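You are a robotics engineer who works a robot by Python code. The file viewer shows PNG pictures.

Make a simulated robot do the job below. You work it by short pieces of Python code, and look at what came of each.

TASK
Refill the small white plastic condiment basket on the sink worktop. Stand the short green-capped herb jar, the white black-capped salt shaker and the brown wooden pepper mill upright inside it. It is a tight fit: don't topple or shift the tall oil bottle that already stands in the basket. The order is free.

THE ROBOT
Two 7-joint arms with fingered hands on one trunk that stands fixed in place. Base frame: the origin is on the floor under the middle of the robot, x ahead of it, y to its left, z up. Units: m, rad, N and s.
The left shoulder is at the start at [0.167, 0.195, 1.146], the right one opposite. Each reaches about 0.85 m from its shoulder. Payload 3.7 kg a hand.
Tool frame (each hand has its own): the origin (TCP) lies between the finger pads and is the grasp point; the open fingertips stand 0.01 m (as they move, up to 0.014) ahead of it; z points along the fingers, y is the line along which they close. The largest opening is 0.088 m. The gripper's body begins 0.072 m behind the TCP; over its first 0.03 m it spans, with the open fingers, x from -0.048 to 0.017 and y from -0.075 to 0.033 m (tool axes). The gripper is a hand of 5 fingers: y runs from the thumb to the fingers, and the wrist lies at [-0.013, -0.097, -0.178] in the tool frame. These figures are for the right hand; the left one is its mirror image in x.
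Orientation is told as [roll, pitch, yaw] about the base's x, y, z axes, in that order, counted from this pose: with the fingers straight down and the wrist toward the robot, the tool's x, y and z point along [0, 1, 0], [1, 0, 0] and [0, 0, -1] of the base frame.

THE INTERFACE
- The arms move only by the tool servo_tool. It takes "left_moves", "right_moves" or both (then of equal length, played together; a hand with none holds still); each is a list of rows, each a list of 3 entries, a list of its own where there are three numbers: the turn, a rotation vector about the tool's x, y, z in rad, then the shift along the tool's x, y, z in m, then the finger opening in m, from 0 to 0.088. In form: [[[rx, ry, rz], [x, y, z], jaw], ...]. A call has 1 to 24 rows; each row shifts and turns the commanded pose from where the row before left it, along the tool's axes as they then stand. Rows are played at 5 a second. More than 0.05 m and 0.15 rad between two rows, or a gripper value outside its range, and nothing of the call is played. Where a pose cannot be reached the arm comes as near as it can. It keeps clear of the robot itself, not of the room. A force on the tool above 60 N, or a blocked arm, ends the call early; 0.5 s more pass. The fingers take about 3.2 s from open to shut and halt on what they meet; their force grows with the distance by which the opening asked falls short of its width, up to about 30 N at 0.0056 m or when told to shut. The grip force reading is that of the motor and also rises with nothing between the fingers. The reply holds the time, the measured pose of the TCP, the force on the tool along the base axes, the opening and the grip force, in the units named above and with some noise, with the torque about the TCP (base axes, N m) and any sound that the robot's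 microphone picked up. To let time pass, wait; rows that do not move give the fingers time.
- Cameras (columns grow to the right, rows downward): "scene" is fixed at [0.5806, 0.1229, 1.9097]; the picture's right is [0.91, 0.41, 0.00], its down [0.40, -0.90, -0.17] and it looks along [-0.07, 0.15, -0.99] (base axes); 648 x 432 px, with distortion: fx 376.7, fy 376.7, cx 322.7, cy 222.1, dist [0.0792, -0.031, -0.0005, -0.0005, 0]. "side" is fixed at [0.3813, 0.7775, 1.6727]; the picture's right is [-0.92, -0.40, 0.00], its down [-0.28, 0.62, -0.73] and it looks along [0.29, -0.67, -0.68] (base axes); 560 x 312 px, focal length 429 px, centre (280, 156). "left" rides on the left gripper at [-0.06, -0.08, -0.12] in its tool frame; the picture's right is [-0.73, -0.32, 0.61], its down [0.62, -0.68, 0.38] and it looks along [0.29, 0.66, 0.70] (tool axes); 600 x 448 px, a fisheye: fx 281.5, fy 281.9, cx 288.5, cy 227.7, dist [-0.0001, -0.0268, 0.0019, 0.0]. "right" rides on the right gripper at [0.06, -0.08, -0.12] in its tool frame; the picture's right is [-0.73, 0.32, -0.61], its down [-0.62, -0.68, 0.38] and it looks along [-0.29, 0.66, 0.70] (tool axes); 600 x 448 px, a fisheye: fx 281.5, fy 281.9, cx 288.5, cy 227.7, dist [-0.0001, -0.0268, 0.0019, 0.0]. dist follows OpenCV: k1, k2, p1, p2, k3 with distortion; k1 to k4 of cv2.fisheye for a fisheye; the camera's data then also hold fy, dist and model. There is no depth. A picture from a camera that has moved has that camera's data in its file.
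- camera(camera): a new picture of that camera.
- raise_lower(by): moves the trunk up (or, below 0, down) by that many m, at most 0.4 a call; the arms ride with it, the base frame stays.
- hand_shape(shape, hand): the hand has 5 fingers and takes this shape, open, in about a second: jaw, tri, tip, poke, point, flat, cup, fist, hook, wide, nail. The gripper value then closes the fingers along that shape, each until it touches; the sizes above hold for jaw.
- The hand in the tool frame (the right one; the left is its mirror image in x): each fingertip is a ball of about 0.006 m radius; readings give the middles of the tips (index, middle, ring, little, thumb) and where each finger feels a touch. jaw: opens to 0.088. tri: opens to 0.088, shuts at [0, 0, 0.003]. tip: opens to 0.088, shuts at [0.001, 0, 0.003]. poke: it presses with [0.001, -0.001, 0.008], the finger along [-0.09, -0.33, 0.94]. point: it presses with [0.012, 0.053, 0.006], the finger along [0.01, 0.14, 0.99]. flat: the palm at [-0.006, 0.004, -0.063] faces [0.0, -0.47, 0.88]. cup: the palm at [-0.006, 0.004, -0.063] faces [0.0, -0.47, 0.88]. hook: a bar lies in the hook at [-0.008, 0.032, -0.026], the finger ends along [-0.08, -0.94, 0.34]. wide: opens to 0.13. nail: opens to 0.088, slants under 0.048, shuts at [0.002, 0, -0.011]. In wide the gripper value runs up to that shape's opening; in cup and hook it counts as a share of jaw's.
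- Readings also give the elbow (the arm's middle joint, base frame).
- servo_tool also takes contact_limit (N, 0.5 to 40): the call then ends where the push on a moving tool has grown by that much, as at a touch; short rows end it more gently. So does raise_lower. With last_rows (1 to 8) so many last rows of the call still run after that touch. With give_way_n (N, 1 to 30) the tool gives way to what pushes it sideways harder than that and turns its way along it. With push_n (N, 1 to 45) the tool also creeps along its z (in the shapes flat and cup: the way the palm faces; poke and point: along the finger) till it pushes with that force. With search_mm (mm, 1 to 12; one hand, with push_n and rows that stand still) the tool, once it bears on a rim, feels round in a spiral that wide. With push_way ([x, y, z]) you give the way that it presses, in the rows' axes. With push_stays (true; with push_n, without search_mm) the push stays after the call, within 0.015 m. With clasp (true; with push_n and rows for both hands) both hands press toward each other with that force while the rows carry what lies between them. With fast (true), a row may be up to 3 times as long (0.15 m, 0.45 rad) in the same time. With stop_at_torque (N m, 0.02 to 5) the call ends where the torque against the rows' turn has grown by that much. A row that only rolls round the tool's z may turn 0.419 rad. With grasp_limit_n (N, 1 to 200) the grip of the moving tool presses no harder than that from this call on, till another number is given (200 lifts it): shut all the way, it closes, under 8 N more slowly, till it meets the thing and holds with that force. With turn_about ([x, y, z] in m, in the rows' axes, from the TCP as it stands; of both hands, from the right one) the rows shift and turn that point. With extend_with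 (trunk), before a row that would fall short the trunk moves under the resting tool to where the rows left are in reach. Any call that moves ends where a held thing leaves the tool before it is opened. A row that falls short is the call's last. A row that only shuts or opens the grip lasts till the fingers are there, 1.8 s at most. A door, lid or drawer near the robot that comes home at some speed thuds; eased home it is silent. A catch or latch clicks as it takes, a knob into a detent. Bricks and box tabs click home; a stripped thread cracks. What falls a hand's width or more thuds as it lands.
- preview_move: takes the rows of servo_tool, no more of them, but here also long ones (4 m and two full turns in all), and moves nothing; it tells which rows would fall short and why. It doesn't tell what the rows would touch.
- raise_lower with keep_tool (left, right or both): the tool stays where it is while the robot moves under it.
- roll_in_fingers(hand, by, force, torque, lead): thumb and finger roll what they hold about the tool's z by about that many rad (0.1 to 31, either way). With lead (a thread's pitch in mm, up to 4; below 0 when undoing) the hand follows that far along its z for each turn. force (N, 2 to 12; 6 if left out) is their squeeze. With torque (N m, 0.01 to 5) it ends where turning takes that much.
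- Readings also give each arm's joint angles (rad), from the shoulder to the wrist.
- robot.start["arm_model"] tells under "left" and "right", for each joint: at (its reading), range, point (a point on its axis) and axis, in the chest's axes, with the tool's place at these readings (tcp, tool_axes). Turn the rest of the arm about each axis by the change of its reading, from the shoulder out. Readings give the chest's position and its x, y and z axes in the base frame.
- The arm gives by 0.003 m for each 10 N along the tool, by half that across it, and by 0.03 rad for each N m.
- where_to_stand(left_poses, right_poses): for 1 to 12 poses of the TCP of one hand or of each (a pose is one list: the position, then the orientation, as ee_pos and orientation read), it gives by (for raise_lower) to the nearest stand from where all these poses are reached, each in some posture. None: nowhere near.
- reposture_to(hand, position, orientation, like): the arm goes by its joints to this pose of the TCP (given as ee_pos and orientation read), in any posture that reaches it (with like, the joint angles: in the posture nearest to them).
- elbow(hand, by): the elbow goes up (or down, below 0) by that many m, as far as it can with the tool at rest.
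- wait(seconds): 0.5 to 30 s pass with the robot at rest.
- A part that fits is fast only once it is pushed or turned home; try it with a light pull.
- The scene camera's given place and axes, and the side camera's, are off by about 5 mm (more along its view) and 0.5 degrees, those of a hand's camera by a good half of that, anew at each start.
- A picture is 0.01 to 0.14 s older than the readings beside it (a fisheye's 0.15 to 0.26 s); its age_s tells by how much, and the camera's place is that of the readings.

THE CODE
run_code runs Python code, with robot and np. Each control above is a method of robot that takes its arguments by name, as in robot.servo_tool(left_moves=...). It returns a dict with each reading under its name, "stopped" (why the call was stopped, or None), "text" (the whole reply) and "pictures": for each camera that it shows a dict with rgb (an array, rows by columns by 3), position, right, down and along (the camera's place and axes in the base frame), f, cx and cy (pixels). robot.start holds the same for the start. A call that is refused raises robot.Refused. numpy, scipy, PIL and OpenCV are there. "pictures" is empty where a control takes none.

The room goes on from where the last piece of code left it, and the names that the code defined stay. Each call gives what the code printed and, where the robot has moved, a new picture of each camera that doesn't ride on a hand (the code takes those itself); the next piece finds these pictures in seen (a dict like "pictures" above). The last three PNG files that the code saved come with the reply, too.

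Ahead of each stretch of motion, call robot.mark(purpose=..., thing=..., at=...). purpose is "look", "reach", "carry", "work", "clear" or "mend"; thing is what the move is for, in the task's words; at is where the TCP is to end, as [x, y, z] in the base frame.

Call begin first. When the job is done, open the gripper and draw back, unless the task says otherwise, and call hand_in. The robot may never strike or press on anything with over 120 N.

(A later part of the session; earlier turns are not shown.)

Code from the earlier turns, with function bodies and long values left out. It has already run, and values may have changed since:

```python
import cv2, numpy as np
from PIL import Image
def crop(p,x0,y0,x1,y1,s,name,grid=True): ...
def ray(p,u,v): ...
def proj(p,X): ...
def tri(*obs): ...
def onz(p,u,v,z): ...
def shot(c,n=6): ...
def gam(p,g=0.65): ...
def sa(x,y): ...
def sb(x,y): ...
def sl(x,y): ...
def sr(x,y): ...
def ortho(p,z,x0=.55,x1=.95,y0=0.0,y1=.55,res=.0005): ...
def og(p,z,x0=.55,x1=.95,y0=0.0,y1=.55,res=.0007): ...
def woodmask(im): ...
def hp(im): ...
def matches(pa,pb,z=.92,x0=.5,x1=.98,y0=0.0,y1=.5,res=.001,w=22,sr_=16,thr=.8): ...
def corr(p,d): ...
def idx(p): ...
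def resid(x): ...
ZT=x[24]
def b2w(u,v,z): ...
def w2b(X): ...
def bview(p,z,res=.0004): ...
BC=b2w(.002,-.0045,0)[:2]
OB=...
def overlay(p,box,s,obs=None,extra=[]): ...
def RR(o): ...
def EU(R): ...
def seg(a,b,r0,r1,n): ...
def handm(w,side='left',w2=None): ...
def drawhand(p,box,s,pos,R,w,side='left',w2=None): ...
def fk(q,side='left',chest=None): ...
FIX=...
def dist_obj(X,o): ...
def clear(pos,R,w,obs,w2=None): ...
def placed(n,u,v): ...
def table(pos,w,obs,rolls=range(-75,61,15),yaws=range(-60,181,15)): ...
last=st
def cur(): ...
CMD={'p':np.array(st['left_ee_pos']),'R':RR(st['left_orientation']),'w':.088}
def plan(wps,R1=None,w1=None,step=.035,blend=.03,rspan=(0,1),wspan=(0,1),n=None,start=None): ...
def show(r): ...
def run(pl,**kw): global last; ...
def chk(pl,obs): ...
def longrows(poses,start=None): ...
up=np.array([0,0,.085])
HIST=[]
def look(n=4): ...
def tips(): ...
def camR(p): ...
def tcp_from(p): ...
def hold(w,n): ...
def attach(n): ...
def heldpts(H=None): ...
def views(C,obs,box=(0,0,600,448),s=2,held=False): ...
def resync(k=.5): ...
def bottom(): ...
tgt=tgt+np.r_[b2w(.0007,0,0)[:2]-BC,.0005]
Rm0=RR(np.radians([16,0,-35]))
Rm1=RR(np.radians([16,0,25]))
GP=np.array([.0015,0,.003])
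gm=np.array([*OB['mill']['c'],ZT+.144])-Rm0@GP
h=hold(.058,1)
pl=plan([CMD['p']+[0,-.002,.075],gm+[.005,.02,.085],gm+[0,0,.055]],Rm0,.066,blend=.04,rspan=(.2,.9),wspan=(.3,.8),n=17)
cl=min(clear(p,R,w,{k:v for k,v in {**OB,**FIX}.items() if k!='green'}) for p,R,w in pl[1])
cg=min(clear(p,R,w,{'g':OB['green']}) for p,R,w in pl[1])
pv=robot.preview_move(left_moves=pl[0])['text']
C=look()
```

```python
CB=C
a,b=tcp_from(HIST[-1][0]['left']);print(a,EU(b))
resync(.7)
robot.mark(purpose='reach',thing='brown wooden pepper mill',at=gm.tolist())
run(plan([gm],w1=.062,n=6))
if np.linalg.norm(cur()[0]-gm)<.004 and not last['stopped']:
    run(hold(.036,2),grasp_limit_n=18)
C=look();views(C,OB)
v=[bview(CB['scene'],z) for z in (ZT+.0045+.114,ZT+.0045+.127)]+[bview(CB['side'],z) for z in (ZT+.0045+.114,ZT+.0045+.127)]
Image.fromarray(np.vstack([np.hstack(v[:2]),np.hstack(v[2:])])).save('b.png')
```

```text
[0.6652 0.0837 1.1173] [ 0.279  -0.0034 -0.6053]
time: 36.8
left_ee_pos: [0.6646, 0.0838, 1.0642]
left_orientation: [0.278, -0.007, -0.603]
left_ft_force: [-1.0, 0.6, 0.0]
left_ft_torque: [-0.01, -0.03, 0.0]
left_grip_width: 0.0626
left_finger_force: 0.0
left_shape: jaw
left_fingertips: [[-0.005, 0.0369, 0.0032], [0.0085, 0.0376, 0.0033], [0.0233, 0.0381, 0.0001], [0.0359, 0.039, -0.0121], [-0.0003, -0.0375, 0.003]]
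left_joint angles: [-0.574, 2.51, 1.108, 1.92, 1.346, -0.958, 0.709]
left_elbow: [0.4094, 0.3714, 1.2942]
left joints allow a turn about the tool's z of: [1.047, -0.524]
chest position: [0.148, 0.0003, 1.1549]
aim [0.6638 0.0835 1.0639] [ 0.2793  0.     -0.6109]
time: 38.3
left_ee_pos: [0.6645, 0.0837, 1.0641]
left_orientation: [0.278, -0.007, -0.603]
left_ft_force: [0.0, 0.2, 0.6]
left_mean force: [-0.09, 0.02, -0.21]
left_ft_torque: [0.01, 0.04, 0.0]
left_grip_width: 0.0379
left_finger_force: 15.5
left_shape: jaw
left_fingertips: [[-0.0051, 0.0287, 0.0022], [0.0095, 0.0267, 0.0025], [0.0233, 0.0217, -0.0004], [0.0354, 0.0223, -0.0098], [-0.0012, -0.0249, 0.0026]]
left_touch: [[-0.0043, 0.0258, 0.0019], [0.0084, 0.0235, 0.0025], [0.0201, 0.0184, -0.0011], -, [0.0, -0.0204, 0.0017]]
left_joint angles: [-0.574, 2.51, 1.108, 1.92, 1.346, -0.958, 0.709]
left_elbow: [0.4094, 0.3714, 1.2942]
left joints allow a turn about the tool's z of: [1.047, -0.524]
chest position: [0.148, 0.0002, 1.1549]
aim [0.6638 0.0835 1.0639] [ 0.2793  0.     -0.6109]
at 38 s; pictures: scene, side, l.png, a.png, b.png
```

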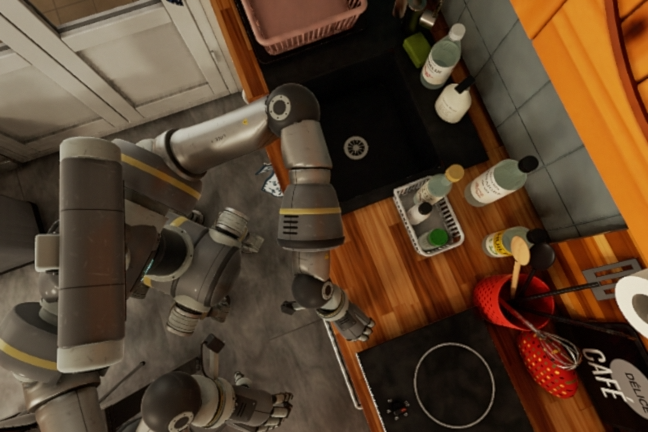

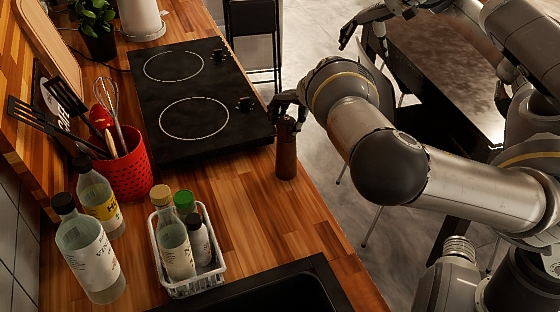

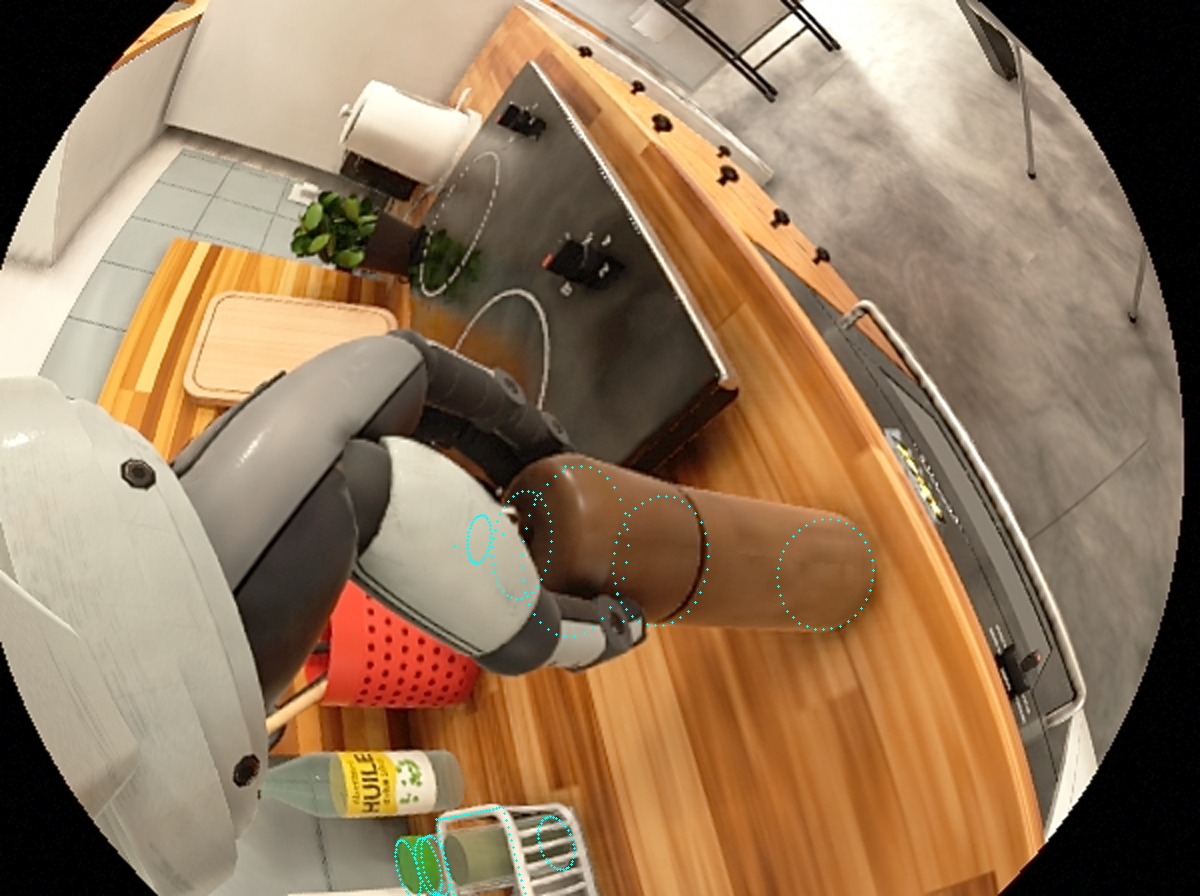

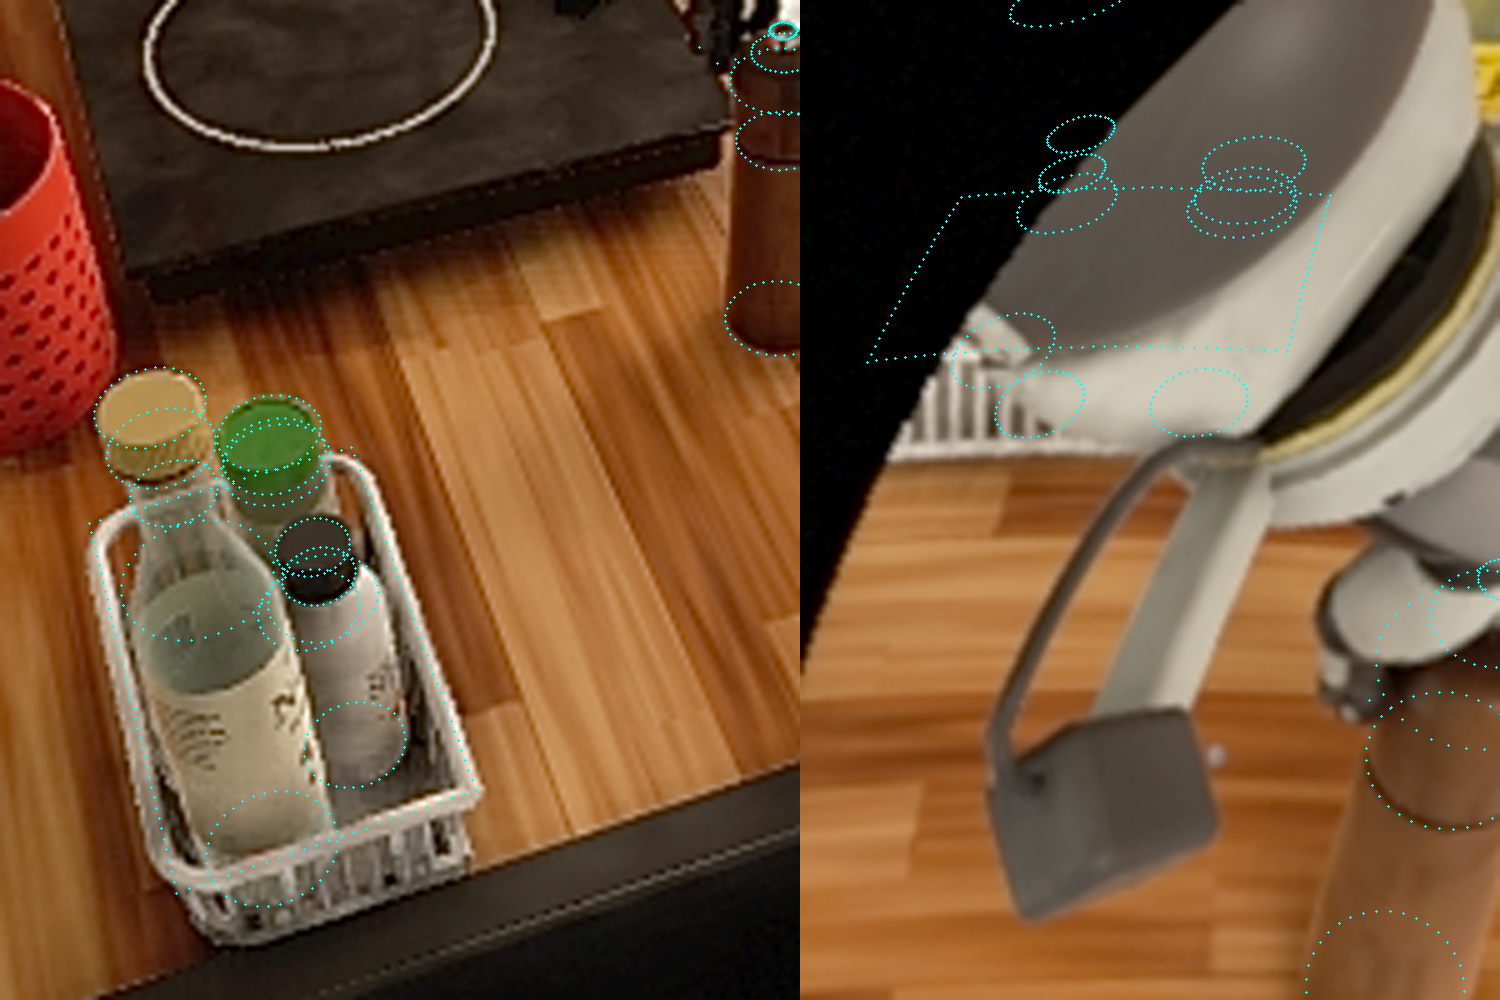

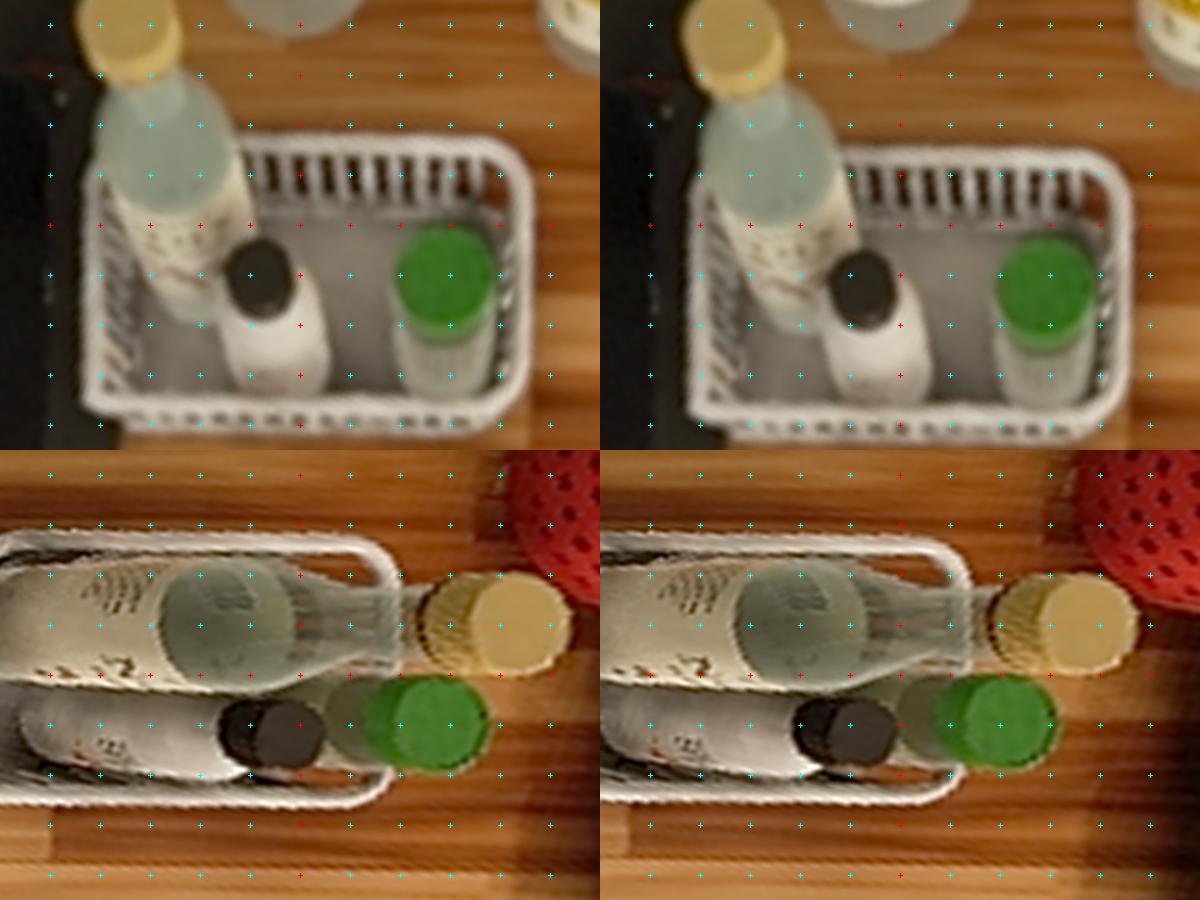

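```python
OB['salt']['c']=b2w(-.0155,-.0228,0)[:2];OB['green']['c']=b2w(.058,-.0197,0)[:2]
OB['mill']['c']=np.array([.6655,.0848]);OB['mill']['prof'][0]=(0,.0265)
HELD=attach('mill');print(HELD)
tgt=b2w(.0195,.0168,ZT+.0045)-Rm1@HELD['b'];hov=tgt+[0,0,.136]
pl=plan([CMD['p']+[0,0,.05],[.733,.235,hov[2]+.004],hov],Rm1,blend=.05,rspan=(.2,.97),n=18)
chk(pl,{k:v for k,v in {**OB,**FIX}.items() if k!='mill'})
for p,R,w in pl[1]:
    X=p+R@HELD['b'];print(X,[round(np.linalg.norm(X[:2]-OB[k]['c']),3) for k in('green','salt','oil')])
pv=robot.preview_move(left_moves=pl[0])['text'];print(pv)
if pv.startswith('every'):
    robot.mark(purpose='carry',thing='brown wooden pepper mill',at=tgt.tolist())
    run(pl);C=look();views(C,OB,held=True);bottom()
```

```text
{'n': 'mill', 'b': array([-0.0388, -0.0008,  0.1415]), 'a': array([ 0.2744,  0.007 , -0.9616])}
min clearance (np.float64(0.04947487001677602), 'oil', 17) rows 18
[0.6641 0.0854 0.9206] [np.float64(0.274), np.float64(0.304), np.float64(0.357)]
[0.6641 0.0854 0.9305] [np.float64(0.274), np.float64(0.304), np.float64(0.357)]
[0.6642 0.0857 0.9461] [np.float64(0.274), np.float64(0.303), np.float64(0.357)]
[0.6677 0.0933 0.9644] [np.float64(0.266), np.float64(0.295), np.float64(0.348)]
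[0.6751 0.1095 0.9809] [np.float64(0.248), np.float64(0.278), np.float64(0.331)]
[0.6847 0.1308 0.9955] [np.float64(0.225), np.float64(0.255), np.float64(0.309)]
[0.6953 0.1545 1.0104] [np.float64(0.199), np.float64(0.23), np.float64(0.284)]
[0.7065 0.1795 1.026 ] [np.float64(0.171), np.float64(0.204), np.float64(0.258)]
[0.718  0.2052 1.0418] [np.float64(0.143), np.float64(0.178), np.float64(0.231)]
[0.7293 0.233  1.0537] [np.float64(0.113), np.float64(0.15), np.float64(0.203)]
[0.7396 0.2621 1.0597] [np.float64(0.083), np.float64(0.122), np.float64(0.174)]
[0.7486 0.2905 1.0604] [np.float64(0.054), np.float64(0.095), np.float64(0.146)]
[0.7566 0.3168 1.0598] [np.float64(0.029), np.float64(0.073), np.float64(0.122)]
[0.7637 0.34   1.0591] [np.float64(0.018), np.float64(0.057), np.float64(0.101)]
[0.7696 0.3593 1.0586] [np.float64(0.028), np.float64(0.05), np.float64(0.085)]
[0.7741 0.3741 1.0582] [np.float64(0.041), np.float64(0.05), np.float64(0.075)]
[0.777  0.3836 1.058 ] [np.float64(0.05), np.float64(0.052), np.float64(0.069)]
[0.778  0.3869 1.0579] [np.float64(0.053), np.float64(0.053), np.float64(0.067)]
every row is in reach
left fingertips at the last pose, as now bent (base frame): [[0.804, 0.394, 1.2], [0.797, 0.407, 1.204], [0.788, 0.415, 1.21], [0.785, 0.424, 1.223], [0.755, 0.375, 1.202]]
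time: 42.6
left_ee_pos: [0.778, 0.3868, 1.2046]
left_orientation: [0.277, -0.005, 0.445]
left_ft_force: [-0.4, -0.1, -2.3]
left_ft_torque: [0.01, 0.02, 0.01]
left_grip_width: 0.0379
left_finger_force: 10.9
left_shape: jaw
left_fingertips: [[-0.005, 0.0277, 0.003], [0.0093, 0.0257, 0.0036], [0.0227, 0.0179, 0.0], [0.0347, 0.0227, -0.0099], [-0.0001, -0.0276, 0.004]]
left_touch: [[-0.0038, 0.0236, 0.0037], [0.0085, 0.0225, 0.0029], [0.0195, 0.0175, -0.0018], -, [0.0003, -0.0235, 0.0028]]
left_joint angles: [-0.499, 2.557, 0.977, 0.941, 1.517, -1.377, 0.599]
left_elbow: [0.4098, 0.3551, 1.3107]
left joints allow a turn about the tool's z of: [0.698, -0.175]
chest position: [0.1495, -0.0003, 1.153]
aim [0.7795 0.3858 1.2046] [0.2793 0.     0.4363]
bottom [0.0183 0.0171] 1.0579
bottom [0.0164 0.0164] 1.0577
bottom [0.0195 0.0168] 1.0579
at 43 s; pictures: scene, side, l.png, a.png
```

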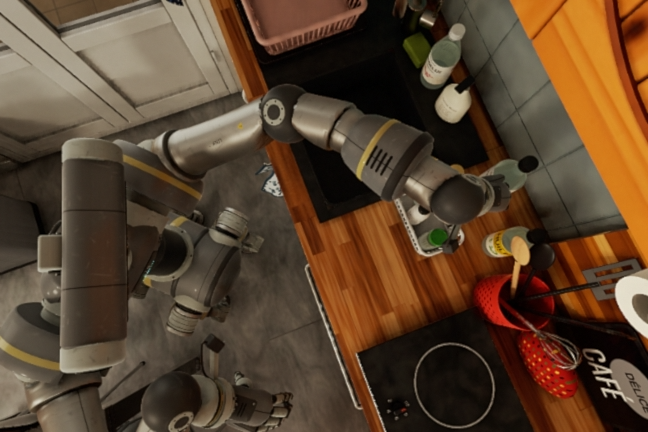

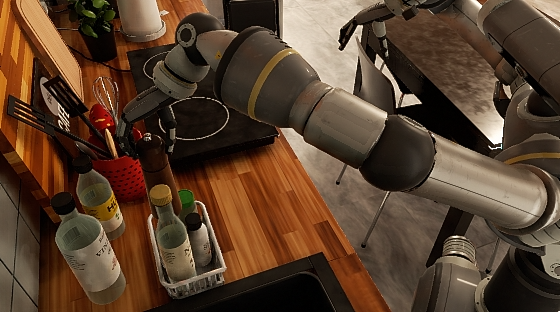

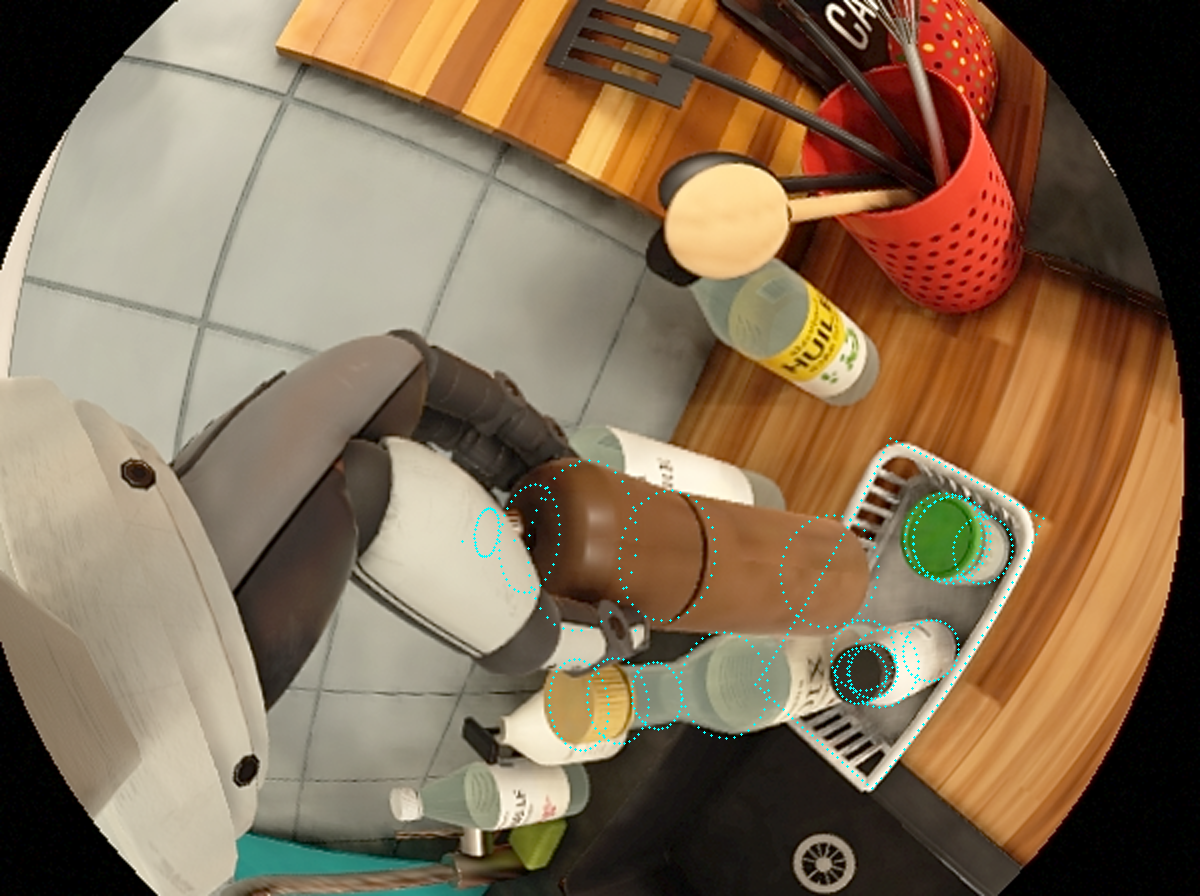

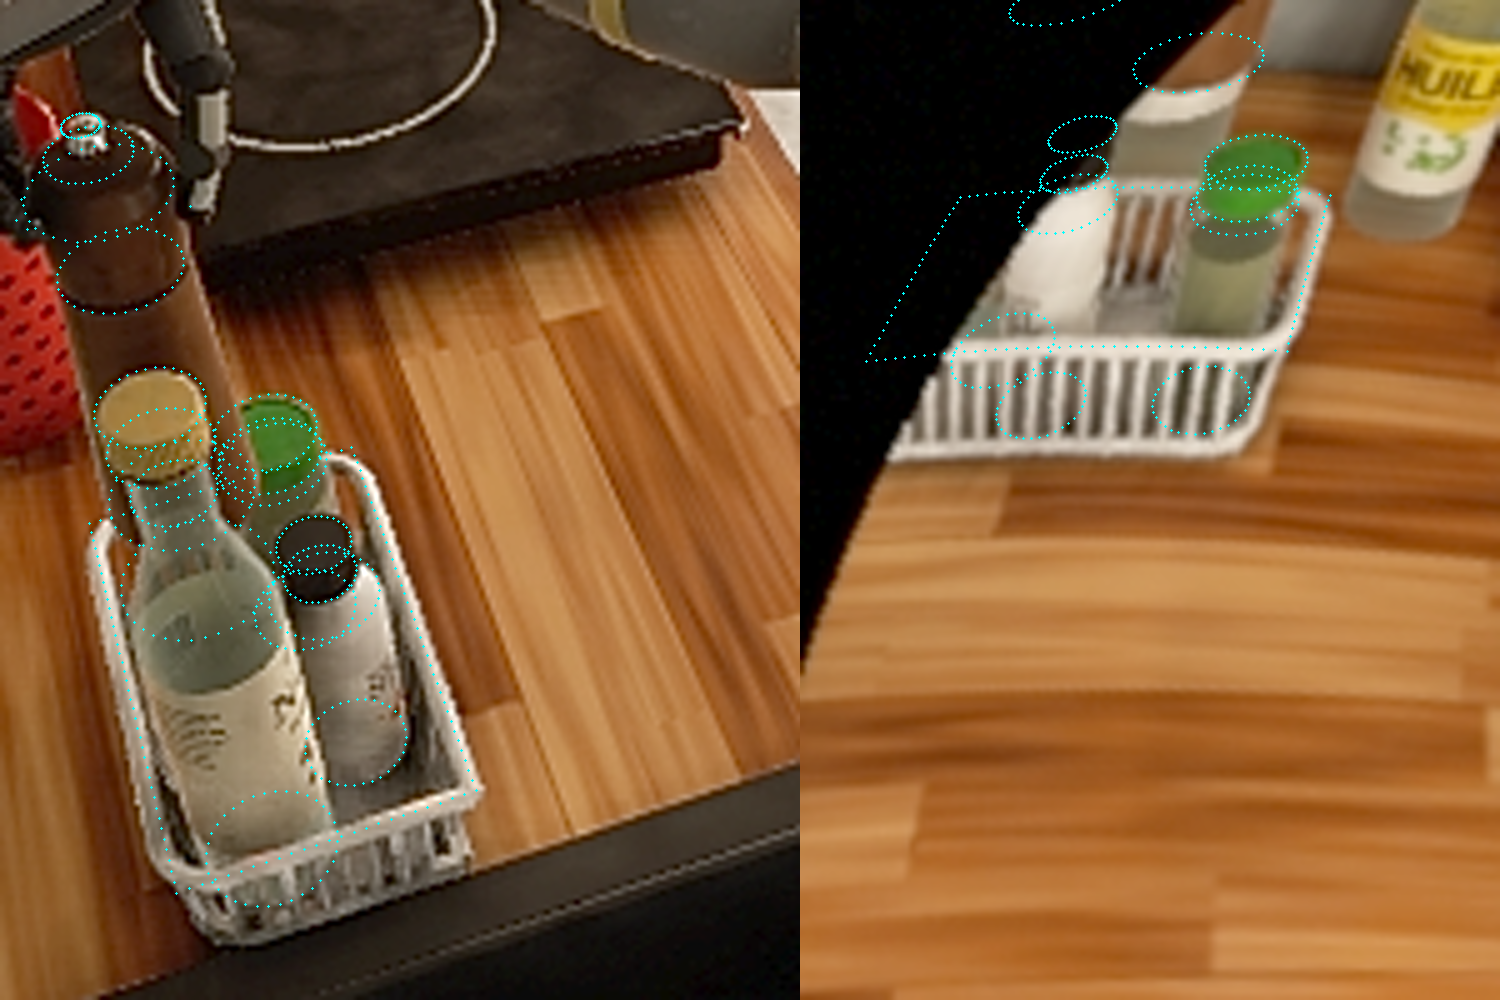

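```python
def bv(p,z,circ):
    im=bview(p,z)
    for u,v,r in circ:
        for t in np.linspace(0,2*np.pi,40):cv2.circle(im,(int((u+r*np.cos(t)+.12)/.0004),int((.09-v-r*np.sin(t))/.0004)),1,(255,255,0),-1)
    return im
cc=[(.0195,.0168,.0265)]
v=[bv(C['left'],1.058,cc),bv(C['left'],1.036,[(.058,-.0197,.02)]),bv(C['side'],1.058,cc),bv(C['right'],1.058,cc)]
Image.fromarray(np.vstack([np.hstack(v[:2]),np.hstack(v[2:])])).save('b.png')
i0=overlay(HIST[-2][0]['left'],(230,210,460,340),5,{});i1=overlay(HIST[-1][0]['left'],(230,210,460,340),5,{})
Image.fromarray(np.vstack([i0,i1])).save('c.png')
```

```text
at 43 s; pictures: b.png, c.png
```

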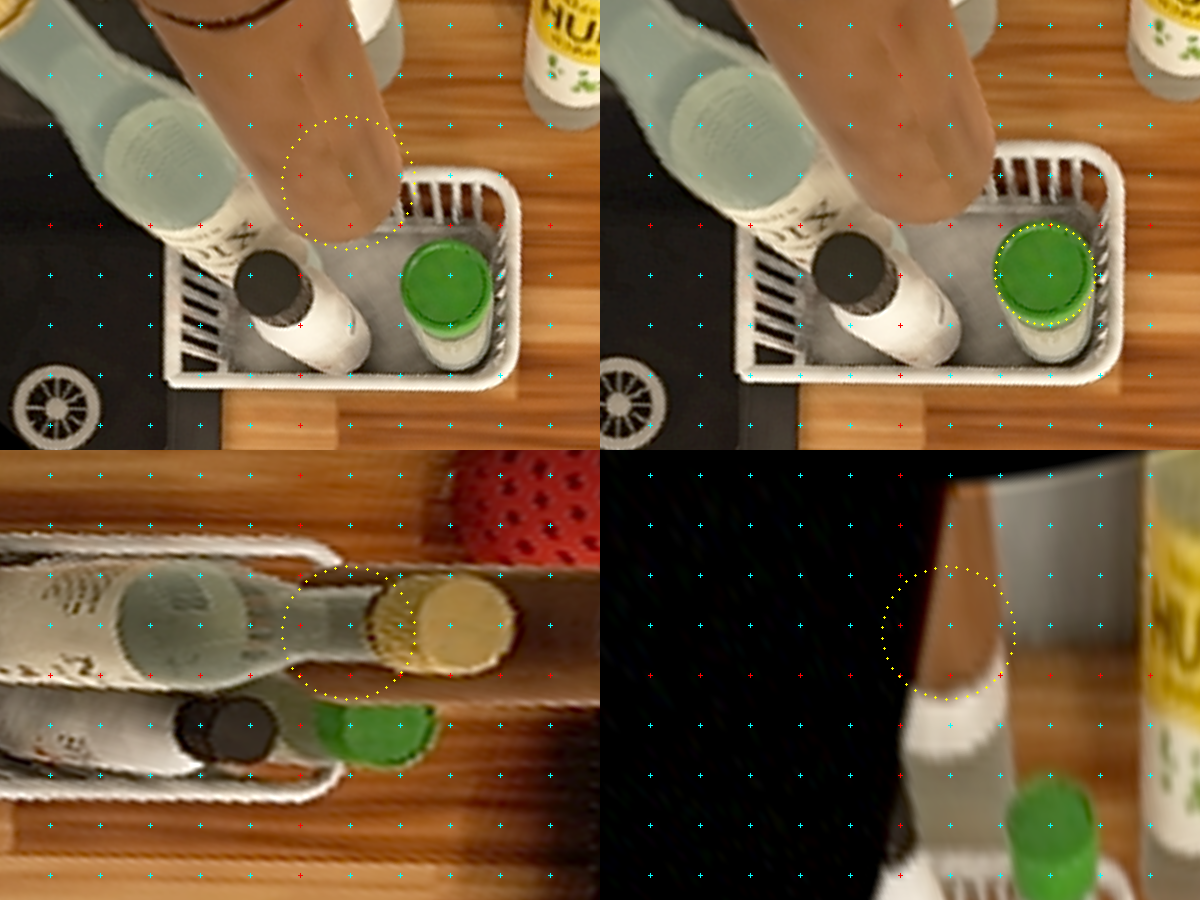

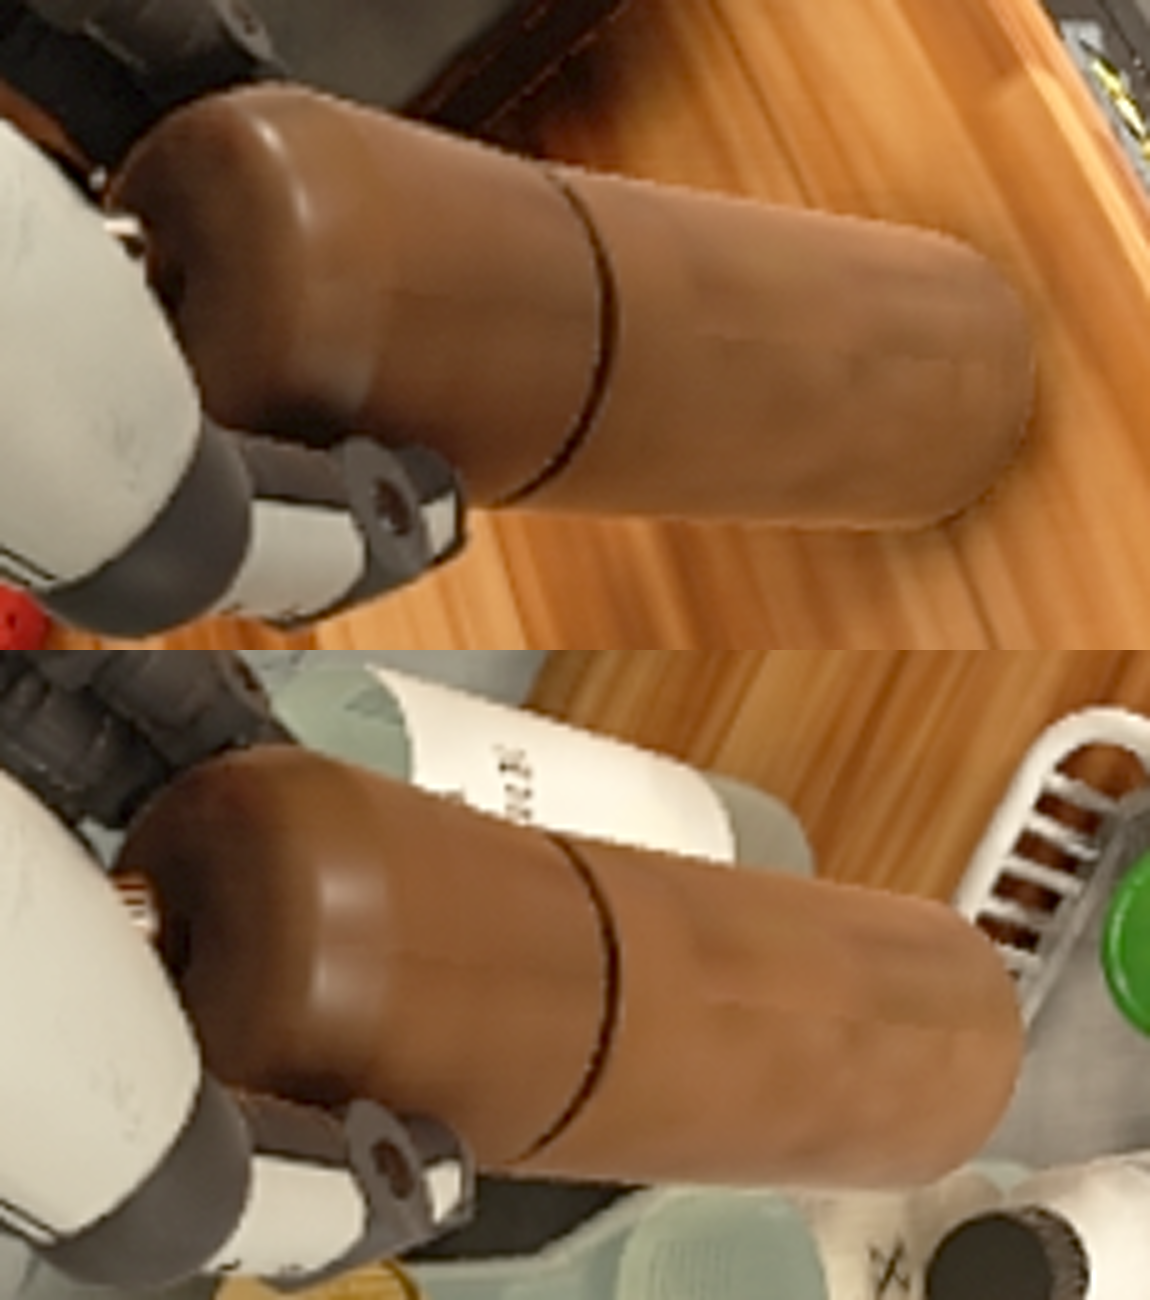

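```python
p,R=cur();a,b=tcp_from(HIST[-1][0]['left'])
HELD['b']=R.T@(b2w(.0153,.0173,1.058)-(p+a)/2)
dl=np.r_[b2w(.0038,-.0004,0)[:2]-BC,0]
tgt=tgt+dl
robot.mark(purpose='carry',thing='brown wooden pepper mill',at=tgt.tolist())
run(plan([CMD['p']+dl+[0,0,-.022],tgt+[0,0,.062]],step=.014,blend=.008))
C=look();views(C,OB,held=True);bottom()
zb=(cur()[0]+cur()[1]@HELD['b'])[2]+.002
v=[bv(C['left'],zb,cc),bv(C['left'],1.036,[(.058,-.0197,.02)]),bv(C['side'],zb+.113,[(.0195,.0168,.0205)]),bv(C['right'],zb,cc)]
Image.fromarray(np.vstack([np.hstack(v[:2]),np.hstack(v[2:])])).save('b.png')
```

```text
time: 44.5
left_ee_pos: [0.7797, 0.3824, 1.1311]
left_orientation: [0.277, -0.006, 0.445]
left_ft_force: [0.0, 0.8, -1.5]
left_ft_torque: [0.01, 0.0, 0.0]
left_grip_width: 0.0385
left_finger_force: 13.0
left_shape: jaw
left_fingertips: [[-0.005, 0.0277, 0.003], [0.0103, 0.0263, 0.0028], [0.0233, 0.0205, 0.0009], [0.0347, 0.0227, -0.0099], [0.0005, -0.0256, 0.0024]]
left_touch: [[-0.0038, 0.0229, 0.0029], [0.0086, 0.0235, 0.0033], [0.0198, 0.0171, -0.0009], -, [0.0, -0.0227, 0.0013]]
left_joint angles: [-0.552, 2.491, 0.927, 1.122, 1.454, -1.281, 0.763]
left_elbow: [0.4077, 0.3749, 1.292]
left joints allow a turn about the tool's z of: [1.047, -0.524]
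chest position: [0.1495, -0.0002, 1.153]
aim [0.7819 0.3828 1.1306] [0.2793 0.     0.4363]
bottom [0.0206 0.0155] 0.9846
bottom [0.0192 0.0149] 0.9842
bottom [0.0213 0.0167] 0.9841
at 45 s; pictures: scene, side, l.png, a.png, b.png
```

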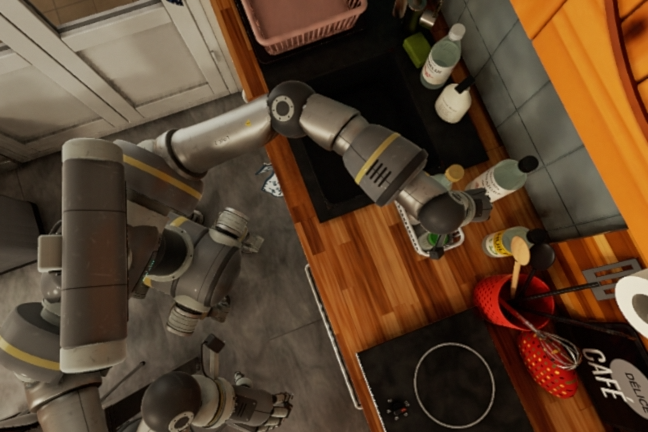

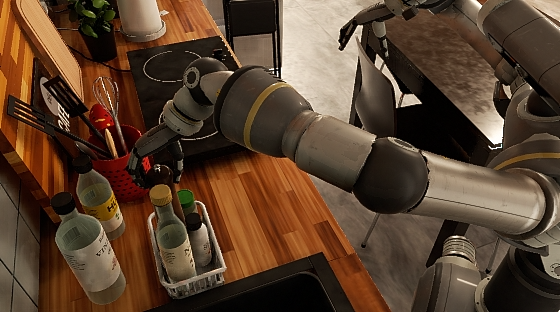

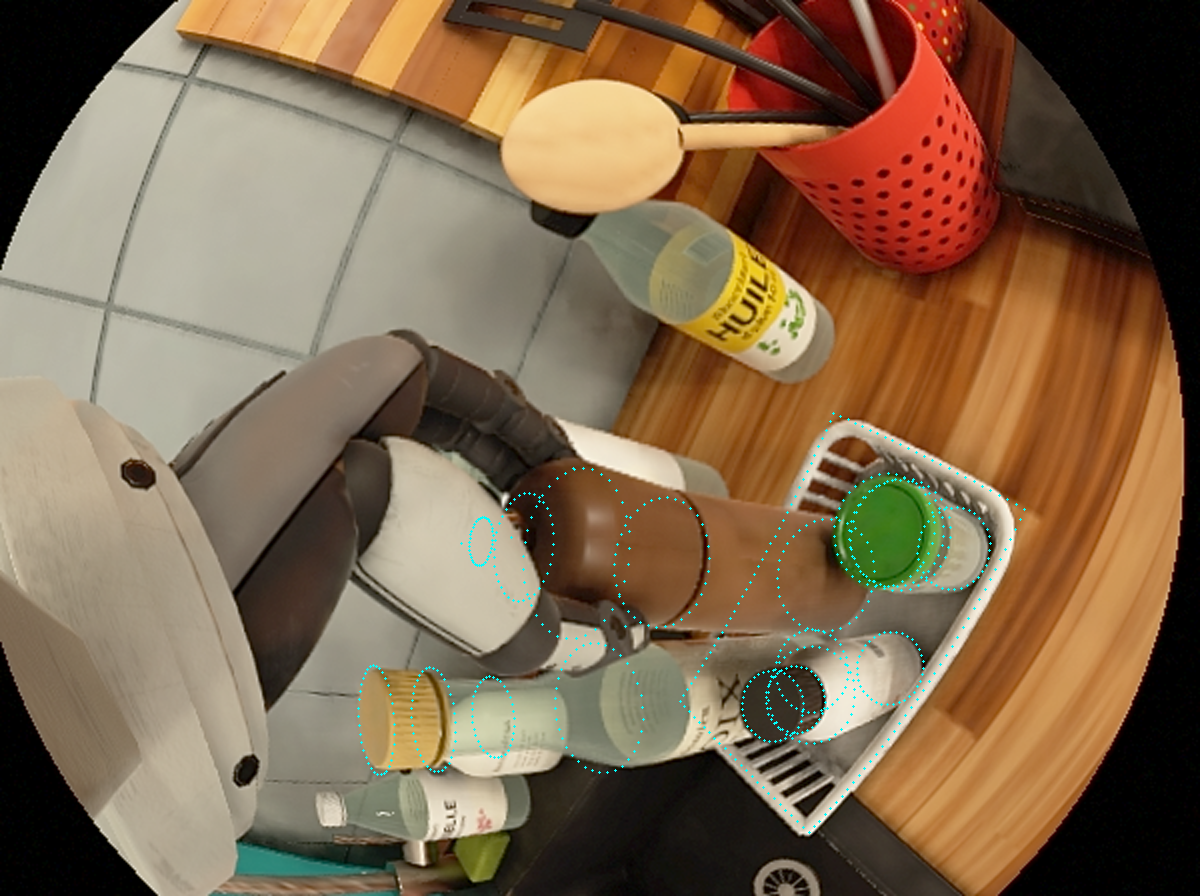

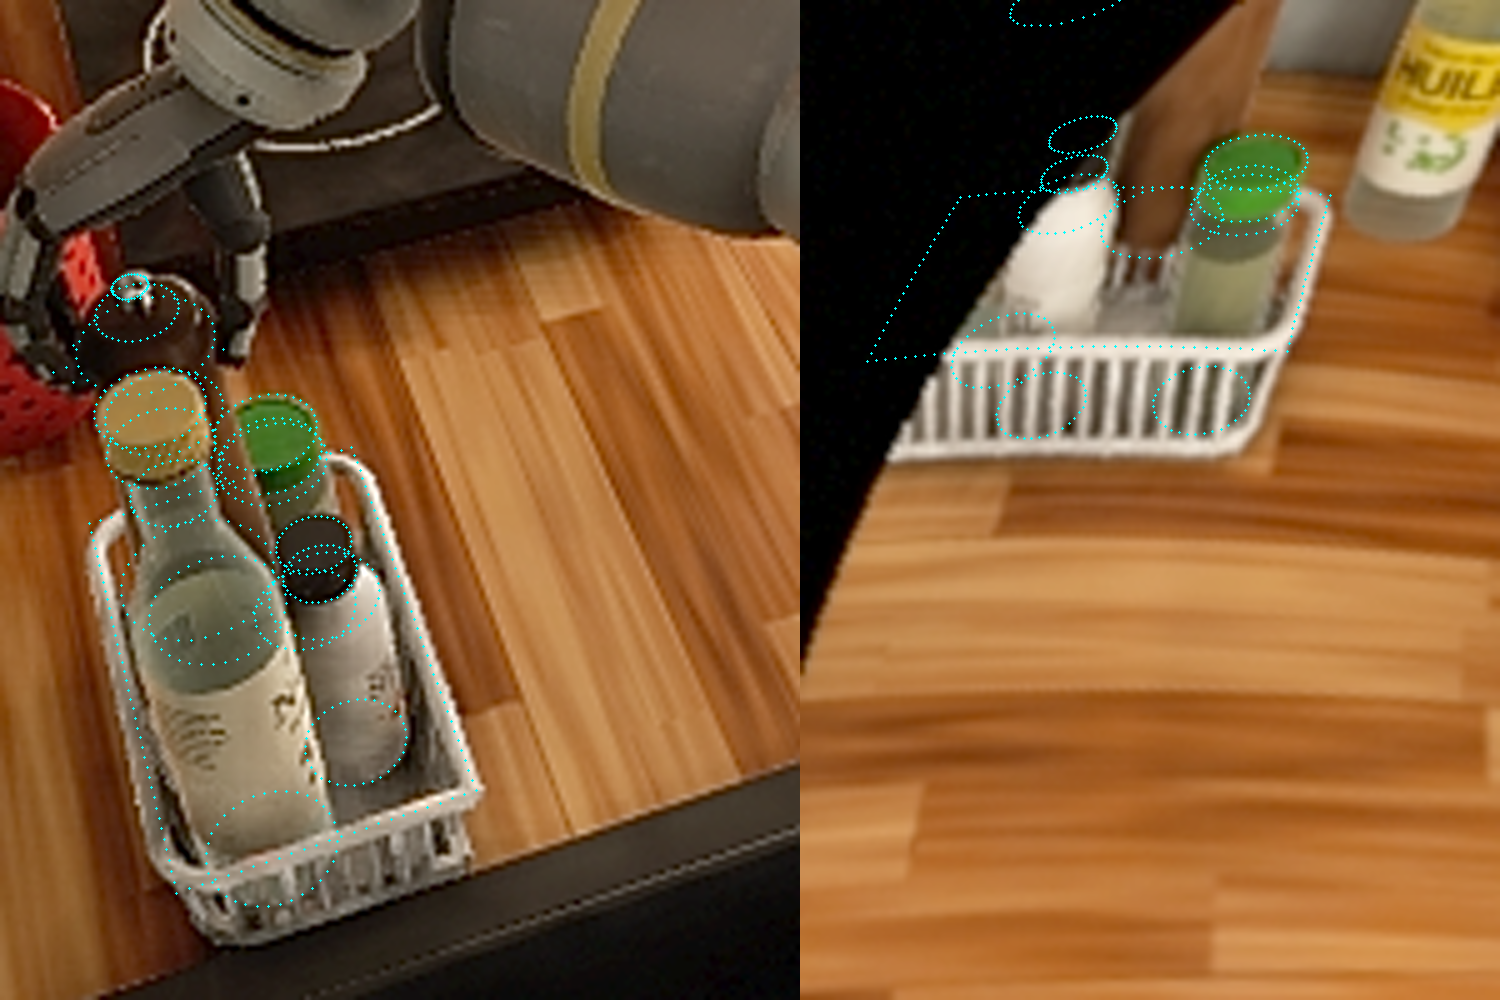

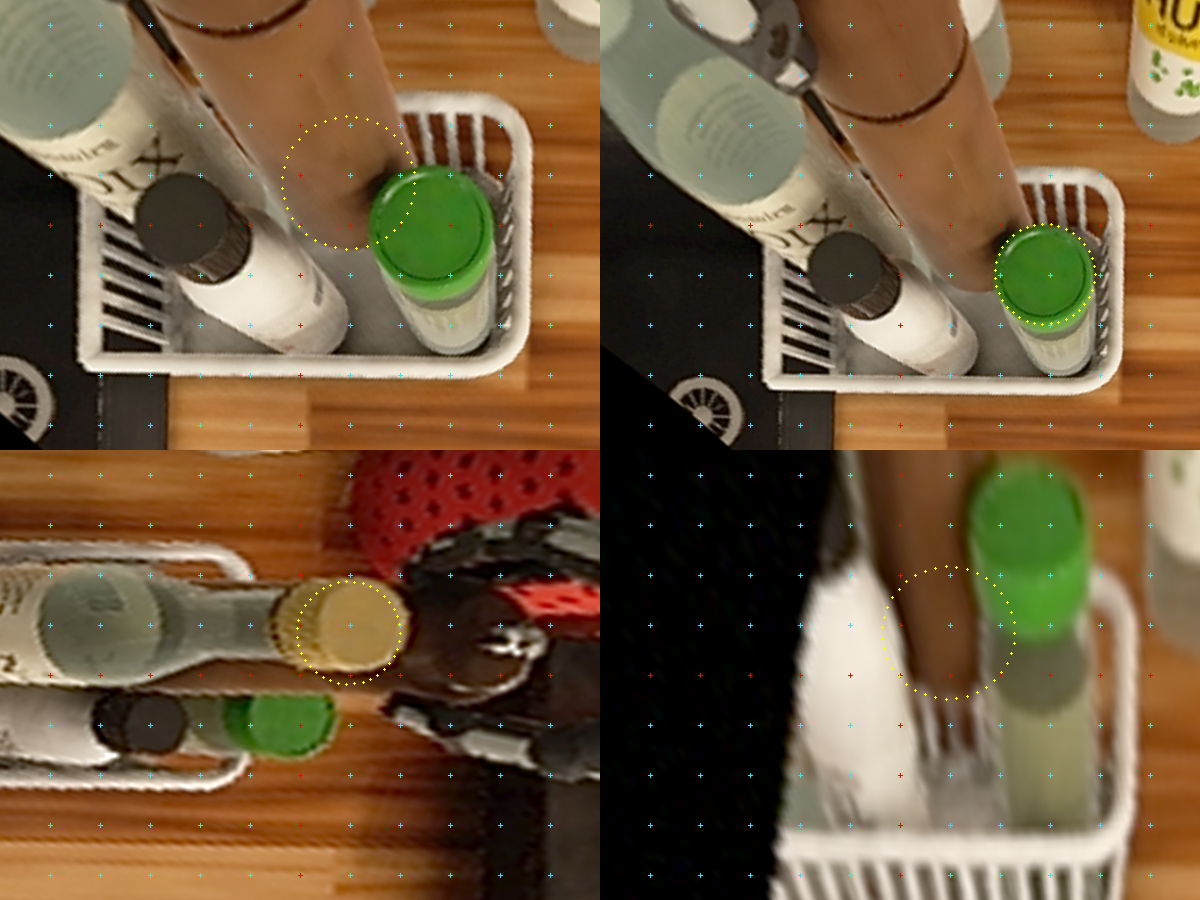

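```python
robot.mark(purpose='carry',thing='brown wooden pepper mill',at=tgt.tolist())
pl=plan([tgt+[0,0,.011]],step=.014);chk(pl,{k:v for k,v in {**OB,**FIX}.items() if k!='mill'})
run(pl)
if not last['stopped']:
    run(plan([tgt+[0,0,-.004]],n=7),contact_limit=3.5)
C=look();views(C,OB,held=True);bottom()
```

```text
min clearance (np.float64(0.030005604756704177), 'salt', 5) rows 6
time: 46.1
left_ee_pos: [0.7811, 0.3828, 1.0775]
left_orientation: [0.277, -0.005, 0.445]
left_ft_force: [-0.2, -0.2, -1.1]
left_ft_torque: [0.02, -0.04, 0.0]
left_grip_width: 0.0385
left_finger_force: 12.3
left_shape: jaw
left_fingertips: [[-0.005, 0.0277, 0.003], [0.0103, 0.0263, 0.0028], [0.0233, 0.0205, 0.0009], [0.0347, 0.0227, -0.0099], [0.0005, -0.0256, 0.0024]]
left_touch: [[-0.0041, 0.0229, 0.0024], [0.0079, 0.0232, 0.0034], [0.0199, 0.016, -0.0013], -, [0.0006, -0.0225, 0.0028]]
left_joint angles: [-0.607, 2.461, 0.89, 1.197, 1.403, -1.208, 0.859]
left_elbow: [0.4074, 0.3853, 1.2726]
left joints allow a turn about the tool's z of: [1.222, -0.524]
chest position: [0.1494, -0.0004, 1.153]
aim [0.7819 0.3828 1.0796] [0.2793 0.     0.4363]
STOPPED stopped in row 7 (left hand): the force on the tool changed by as much as was asked; the commanded pose now lies on the row's line, as far along as the tool got
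time: 48.0
left_ee_pos: [0.7793, 0.3832, 1.0679]
left_orientation: [0.277, -0.005, 0.445]
left_ft_force: [-0.3, 0.5, -0.8]
left_ft_torque: [-0.03, 0.0, -0.01]
left_grip_width: 0.0385
left_finger_force: 12.4
left_shape: jaw
left_fingertips: [[-0.005, 0.0277, 0.003], [0.0103, 0.0263, 0.0028], [0.0233, 0.0205, 0.0009], [0.0347, 0.0227, -0.0099], [0.0005, -0.0256, 0.0024]]
left_touch: [[-0.0044, 0.0227, 0.003], [0.0075, 0.023, 0.0028], [0.0195, 0.0171, -0.0009], -, [0.0004, -0.0236, 0.0021]]
left_joint angles: [-0.616, 2.456, 0.881, 1.215, 1.393, -1.194, 0.881]
left_elbow: [0.4096, 0.3882, 1.2684]
left joints allow a turn about the tool's z of: [1.222, -0.698]
chest position: [0.1493, -0.0004, 1.1529]
stopped in row 7 (left hand): the force on the tool changed by as much as was asked; the commanded pose now lies on the row's line, as far along as the tool got
aim [0.7819 0.3828 1.0646] [0.2793 0.     0.4363]
bottom [0.0197 0.0157] 0.9214
bottom [0.0192 0.016 ] 0.9208
bottom [0.0197 0.0157] 0.9214
at 48 s; pictures: scene, side, l.png, a.png
```

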